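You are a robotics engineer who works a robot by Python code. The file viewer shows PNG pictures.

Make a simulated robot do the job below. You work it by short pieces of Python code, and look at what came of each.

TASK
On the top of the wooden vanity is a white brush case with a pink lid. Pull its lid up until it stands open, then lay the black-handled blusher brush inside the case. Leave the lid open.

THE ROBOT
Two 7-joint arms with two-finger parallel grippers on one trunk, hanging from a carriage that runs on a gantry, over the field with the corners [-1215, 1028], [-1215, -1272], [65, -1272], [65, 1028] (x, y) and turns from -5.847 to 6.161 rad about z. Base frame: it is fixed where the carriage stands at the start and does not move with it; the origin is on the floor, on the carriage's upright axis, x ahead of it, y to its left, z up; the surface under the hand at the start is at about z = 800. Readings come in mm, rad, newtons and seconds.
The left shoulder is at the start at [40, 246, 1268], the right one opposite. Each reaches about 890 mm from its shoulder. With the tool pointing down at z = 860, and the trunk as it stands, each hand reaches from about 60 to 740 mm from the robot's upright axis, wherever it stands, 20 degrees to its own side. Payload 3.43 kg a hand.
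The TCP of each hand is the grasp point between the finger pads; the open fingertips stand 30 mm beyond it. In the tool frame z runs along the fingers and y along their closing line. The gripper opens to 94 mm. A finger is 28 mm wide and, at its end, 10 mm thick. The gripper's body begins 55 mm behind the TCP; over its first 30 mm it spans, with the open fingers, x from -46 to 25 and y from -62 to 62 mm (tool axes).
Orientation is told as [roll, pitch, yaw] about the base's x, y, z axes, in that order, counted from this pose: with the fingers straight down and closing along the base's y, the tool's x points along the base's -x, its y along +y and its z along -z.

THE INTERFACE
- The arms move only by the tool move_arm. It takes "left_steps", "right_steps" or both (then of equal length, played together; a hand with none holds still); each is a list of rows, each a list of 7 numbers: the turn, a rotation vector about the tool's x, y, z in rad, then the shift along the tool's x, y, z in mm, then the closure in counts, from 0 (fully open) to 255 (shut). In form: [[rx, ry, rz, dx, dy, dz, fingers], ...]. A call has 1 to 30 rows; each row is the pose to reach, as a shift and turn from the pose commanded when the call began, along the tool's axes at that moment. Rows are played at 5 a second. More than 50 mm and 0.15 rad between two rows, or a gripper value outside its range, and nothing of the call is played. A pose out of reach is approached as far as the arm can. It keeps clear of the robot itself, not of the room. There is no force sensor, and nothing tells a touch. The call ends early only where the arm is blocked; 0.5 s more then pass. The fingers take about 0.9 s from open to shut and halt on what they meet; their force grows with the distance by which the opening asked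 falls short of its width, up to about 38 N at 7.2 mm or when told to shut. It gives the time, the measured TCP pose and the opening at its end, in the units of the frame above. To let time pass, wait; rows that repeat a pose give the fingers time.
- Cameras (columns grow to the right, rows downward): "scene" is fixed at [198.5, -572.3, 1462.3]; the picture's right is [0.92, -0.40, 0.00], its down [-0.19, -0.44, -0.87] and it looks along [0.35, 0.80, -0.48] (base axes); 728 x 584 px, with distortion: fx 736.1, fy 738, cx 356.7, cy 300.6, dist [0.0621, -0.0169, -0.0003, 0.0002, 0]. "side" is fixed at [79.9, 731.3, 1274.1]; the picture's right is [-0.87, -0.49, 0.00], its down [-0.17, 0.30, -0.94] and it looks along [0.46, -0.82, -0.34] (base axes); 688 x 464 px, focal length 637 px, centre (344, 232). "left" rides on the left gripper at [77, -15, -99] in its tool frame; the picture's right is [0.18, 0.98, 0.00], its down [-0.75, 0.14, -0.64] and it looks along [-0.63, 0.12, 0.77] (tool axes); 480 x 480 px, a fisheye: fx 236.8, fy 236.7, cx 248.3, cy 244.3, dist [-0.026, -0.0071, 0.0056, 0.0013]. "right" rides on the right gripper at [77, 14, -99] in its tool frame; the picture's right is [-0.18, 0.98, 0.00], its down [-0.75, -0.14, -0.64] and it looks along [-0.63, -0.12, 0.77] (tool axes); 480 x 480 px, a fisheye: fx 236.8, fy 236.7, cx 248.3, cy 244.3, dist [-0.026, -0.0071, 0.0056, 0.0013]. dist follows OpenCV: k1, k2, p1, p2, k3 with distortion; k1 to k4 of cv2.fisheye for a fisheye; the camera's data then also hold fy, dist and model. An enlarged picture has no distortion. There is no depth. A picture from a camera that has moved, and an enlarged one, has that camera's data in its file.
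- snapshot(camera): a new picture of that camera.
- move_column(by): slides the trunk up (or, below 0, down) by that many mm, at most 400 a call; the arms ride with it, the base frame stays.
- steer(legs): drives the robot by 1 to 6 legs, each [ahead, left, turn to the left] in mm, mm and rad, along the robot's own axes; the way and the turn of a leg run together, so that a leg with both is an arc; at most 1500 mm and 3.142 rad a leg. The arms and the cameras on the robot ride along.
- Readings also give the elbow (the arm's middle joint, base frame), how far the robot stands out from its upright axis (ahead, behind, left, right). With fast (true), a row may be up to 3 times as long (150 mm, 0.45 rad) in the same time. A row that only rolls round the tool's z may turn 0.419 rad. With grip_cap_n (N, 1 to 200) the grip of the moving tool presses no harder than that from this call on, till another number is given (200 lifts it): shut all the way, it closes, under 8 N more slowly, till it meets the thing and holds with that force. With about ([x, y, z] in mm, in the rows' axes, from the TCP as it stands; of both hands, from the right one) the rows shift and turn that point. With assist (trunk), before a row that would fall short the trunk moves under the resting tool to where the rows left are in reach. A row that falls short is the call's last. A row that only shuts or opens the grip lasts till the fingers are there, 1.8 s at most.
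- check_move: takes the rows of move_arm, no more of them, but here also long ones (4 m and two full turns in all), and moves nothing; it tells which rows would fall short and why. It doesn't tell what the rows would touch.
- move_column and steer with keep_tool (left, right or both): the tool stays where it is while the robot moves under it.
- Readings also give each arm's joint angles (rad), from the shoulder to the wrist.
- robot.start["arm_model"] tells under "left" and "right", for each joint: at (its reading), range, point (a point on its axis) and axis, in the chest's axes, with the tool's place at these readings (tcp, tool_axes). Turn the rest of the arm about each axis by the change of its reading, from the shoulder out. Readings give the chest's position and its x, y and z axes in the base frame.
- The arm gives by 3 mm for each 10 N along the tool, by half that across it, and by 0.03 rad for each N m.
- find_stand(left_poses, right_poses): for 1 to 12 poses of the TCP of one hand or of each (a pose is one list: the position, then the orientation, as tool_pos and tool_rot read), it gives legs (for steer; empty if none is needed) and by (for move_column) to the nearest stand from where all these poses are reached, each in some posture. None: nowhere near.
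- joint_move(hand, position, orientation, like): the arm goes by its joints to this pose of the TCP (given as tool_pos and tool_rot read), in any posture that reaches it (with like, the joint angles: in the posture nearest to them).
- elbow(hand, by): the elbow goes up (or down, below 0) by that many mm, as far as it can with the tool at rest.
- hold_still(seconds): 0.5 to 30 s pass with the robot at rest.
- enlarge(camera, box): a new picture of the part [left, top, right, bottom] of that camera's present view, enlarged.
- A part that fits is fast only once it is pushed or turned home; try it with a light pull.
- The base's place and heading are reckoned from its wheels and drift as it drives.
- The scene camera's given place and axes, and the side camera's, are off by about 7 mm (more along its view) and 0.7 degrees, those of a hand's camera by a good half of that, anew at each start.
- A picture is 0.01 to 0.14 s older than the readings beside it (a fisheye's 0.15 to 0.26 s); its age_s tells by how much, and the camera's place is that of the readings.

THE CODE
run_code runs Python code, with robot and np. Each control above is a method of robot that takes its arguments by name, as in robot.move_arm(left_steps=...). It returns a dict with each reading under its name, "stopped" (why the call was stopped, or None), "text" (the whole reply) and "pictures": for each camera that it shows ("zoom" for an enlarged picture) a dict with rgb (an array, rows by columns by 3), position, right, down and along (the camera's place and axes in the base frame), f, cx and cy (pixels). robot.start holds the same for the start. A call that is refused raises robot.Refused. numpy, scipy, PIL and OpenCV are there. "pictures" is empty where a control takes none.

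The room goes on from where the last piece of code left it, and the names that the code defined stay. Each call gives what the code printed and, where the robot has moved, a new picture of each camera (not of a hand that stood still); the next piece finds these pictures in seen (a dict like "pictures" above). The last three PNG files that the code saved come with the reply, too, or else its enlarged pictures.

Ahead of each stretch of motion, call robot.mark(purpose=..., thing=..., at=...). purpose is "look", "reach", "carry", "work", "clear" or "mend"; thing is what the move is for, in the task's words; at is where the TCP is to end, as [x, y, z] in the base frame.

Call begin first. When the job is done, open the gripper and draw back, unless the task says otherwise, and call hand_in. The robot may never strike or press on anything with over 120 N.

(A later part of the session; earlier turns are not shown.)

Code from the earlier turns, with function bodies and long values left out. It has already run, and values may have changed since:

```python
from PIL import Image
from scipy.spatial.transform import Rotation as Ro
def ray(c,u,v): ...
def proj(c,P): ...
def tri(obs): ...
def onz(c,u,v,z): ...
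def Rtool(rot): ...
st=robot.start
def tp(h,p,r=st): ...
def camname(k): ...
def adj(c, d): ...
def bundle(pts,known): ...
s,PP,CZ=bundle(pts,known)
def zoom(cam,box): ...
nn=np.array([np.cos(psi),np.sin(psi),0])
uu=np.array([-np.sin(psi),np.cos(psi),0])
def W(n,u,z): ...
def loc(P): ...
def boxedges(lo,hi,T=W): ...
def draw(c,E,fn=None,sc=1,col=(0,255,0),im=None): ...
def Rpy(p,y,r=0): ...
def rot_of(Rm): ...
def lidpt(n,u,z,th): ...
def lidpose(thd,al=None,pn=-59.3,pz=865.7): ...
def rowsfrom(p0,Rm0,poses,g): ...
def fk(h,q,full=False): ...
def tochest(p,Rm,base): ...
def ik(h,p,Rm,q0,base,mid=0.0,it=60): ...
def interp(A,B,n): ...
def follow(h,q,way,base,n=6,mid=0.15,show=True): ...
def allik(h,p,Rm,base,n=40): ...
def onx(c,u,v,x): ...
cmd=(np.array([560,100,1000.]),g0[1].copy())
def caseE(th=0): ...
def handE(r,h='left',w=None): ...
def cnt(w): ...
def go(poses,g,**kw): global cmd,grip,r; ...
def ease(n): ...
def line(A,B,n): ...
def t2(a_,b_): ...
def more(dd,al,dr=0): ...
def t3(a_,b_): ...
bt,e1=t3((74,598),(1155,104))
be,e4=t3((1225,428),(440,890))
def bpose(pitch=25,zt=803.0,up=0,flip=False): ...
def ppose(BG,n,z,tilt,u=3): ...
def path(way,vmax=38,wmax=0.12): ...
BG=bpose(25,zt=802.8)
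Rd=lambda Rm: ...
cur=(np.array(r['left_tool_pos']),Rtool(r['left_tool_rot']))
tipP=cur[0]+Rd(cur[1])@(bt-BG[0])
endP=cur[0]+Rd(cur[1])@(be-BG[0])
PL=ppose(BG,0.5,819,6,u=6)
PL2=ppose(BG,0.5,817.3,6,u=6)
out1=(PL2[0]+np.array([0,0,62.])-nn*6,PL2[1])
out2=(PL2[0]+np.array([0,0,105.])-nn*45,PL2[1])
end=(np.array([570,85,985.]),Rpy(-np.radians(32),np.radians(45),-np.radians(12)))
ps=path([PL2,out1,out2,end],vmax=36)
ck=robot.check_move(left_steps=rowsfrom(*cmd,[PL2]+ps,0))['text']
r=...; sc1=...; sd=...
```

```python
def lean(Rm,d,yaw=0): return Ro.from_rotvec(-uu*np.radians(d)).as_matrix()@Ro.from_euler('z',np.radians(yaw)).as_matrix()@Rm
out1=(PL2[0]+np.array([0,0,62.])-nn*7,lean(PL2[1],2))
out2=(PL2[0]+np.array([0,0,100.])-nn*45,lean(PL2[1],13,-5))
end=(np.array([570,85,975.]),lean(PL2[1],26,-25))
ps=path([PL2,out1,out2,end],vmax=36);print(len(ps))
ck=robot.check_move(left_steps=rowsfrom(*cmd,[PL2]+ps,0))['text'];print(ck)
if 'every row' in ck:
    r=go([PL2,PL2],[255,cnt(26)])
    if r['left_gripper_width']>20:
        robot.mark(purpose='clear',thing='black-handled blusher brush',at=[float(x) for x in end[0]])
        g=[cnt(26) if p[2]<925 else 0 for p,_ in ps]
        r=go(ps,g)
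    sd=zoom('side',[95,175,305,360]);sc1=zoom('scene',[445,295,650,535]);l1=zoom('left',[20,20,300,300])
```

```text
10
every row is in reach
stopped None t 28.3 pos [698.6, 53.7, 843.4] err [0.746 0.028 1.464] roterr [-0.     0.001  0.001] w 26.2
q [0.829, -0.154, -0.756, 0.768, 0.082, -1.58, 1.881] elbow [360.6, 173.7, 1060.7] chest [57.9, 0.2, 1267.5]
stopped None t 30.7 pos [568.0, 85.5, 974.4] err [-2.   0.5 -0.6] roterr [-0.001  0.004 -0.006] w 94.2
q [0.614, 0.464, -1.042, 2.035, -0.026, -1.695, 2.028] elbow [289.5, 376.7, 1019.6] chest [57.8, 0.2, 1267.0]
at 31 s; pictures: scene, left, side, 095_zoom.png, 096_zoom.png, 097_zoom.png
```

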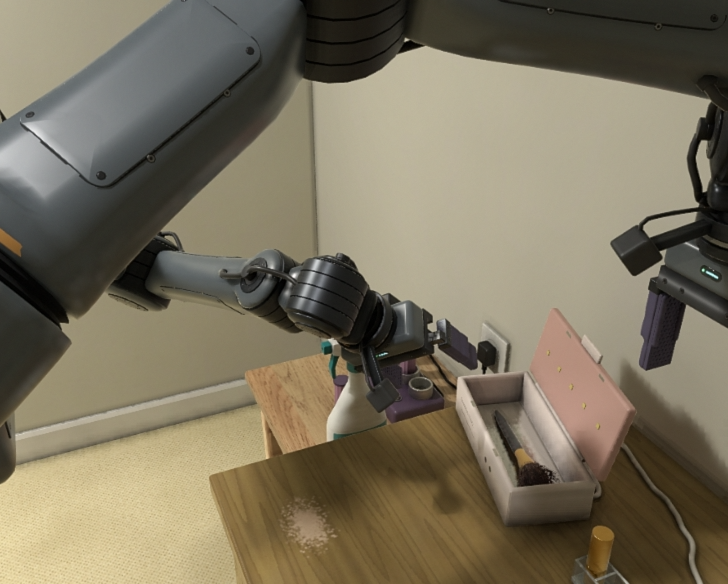

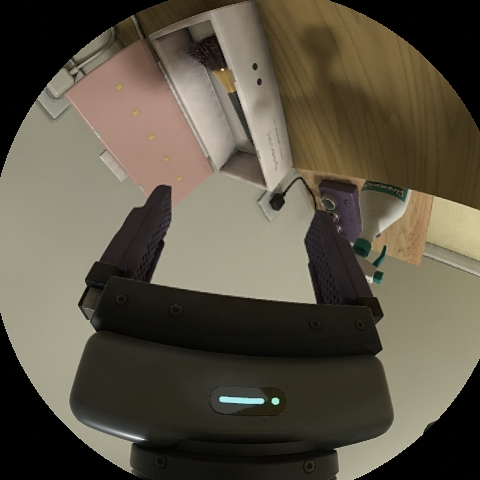

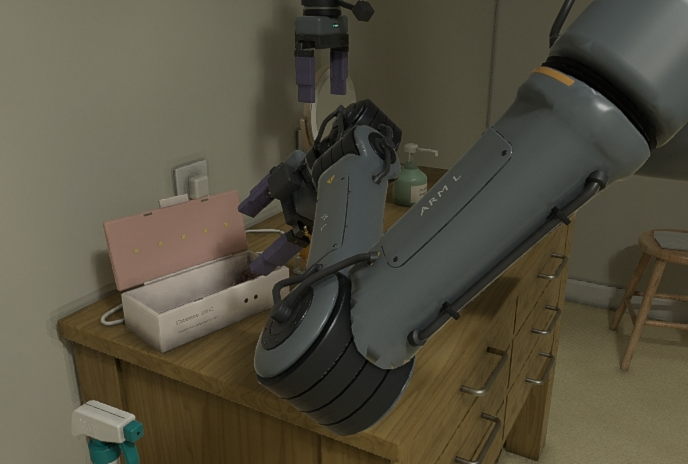

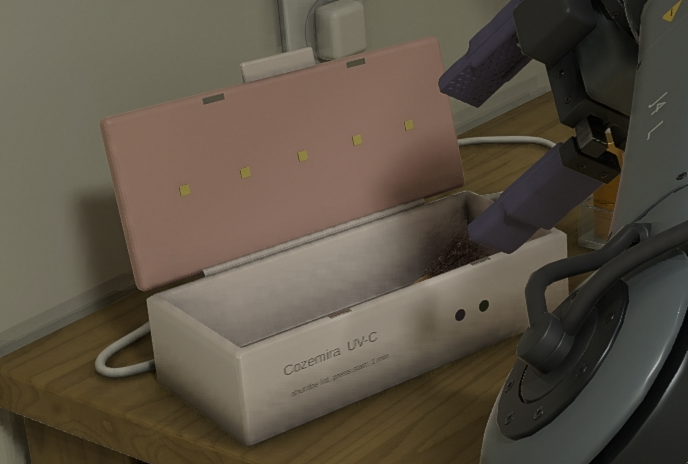

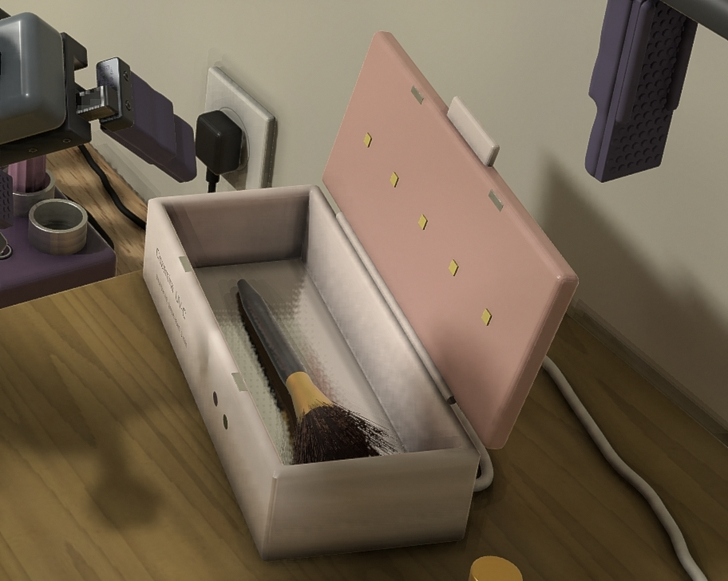

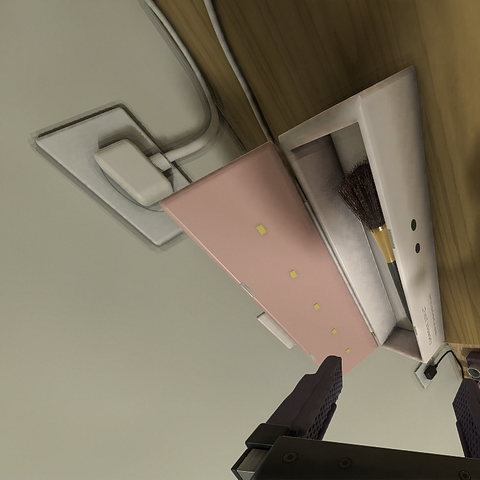

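```python
def t1(a_,b_): p,e=tri([(sd,*a_),(sc1,*b_)]);return loc(p),e[0].round(1)
for n,a_,b_ in [('led1',(460,315),(215,399)),('led2',(484,305),(225,422)),('uvM',(303,156),(423,222)),('magR lid',(356,62),(495,200)),('magL lid',(213,99),(417,95))]: print(n,*t1(a_,b_))
print('start leds',loc(PP['led1']),loc(PP['led2']))
print('brush tip if on floor',loc(onz(sc1,243,283,812)),'ferrule',loc(onz(sc1,297,380,819)))
a_=robot.snapshot(camera='scene')['pictures']['scene']['rgb'];b_=robot.snapshot(camera='right')['pictures']['right']['rgb']
Image.fromarray(np.hstack([st['pictures']['scene']['rgb'][290:,190:],a_[290:,190:]])).save('a.png')
Image.fromarray(np.hstack([st['pictures']['right']['rgb'],b_])).save('b.png')
```

```text
led1 [-52.011 -29.369 829.816] 0.3
led2 [-52.359 -47.565 830.097] 0.3
uvM [ 63.383  -1.136 909.985] 0.6
magR lid [ 72.663 -51.026 957.488] 0.3
magL lid [ 74.456  48.855 957.211] 0.6
start leds [-52.83  -29.447 830.043] [-53.202 -47.199 829.948]
brush tip if on floor [  2.947  86.143 812.   ] ferrule [  1.085  -9.822 819.   ]
at 31 s; pictures: a.png, b.png
```

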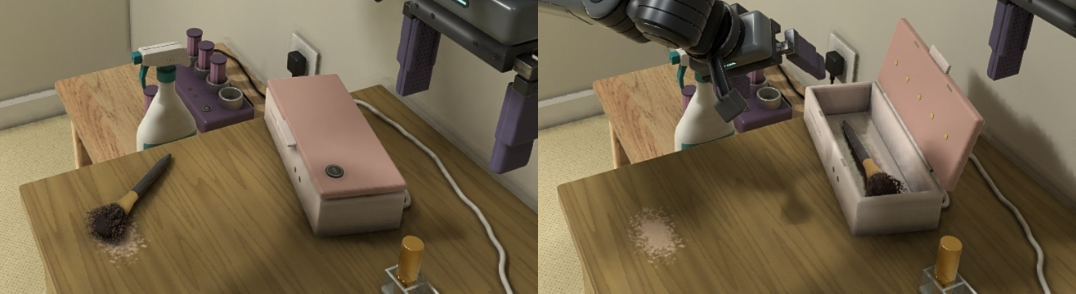

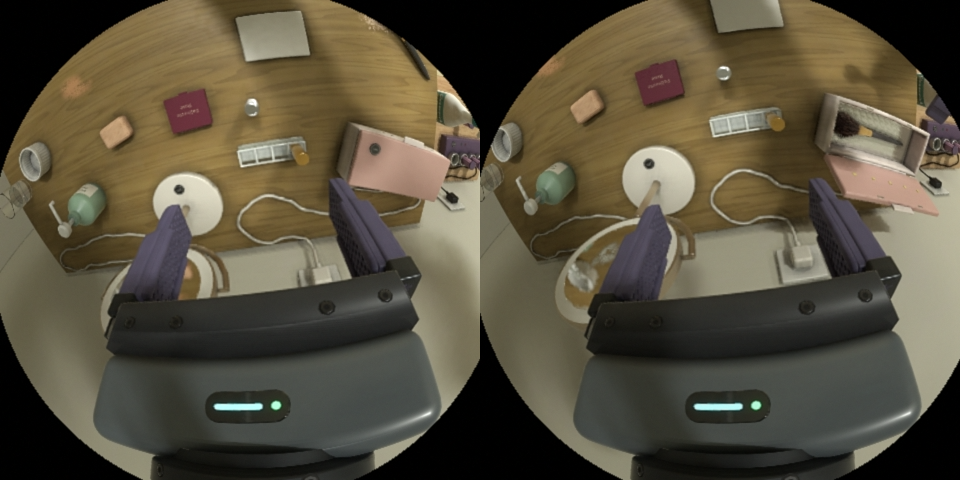

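Request:
hand_in()

```text
Handed in.
```

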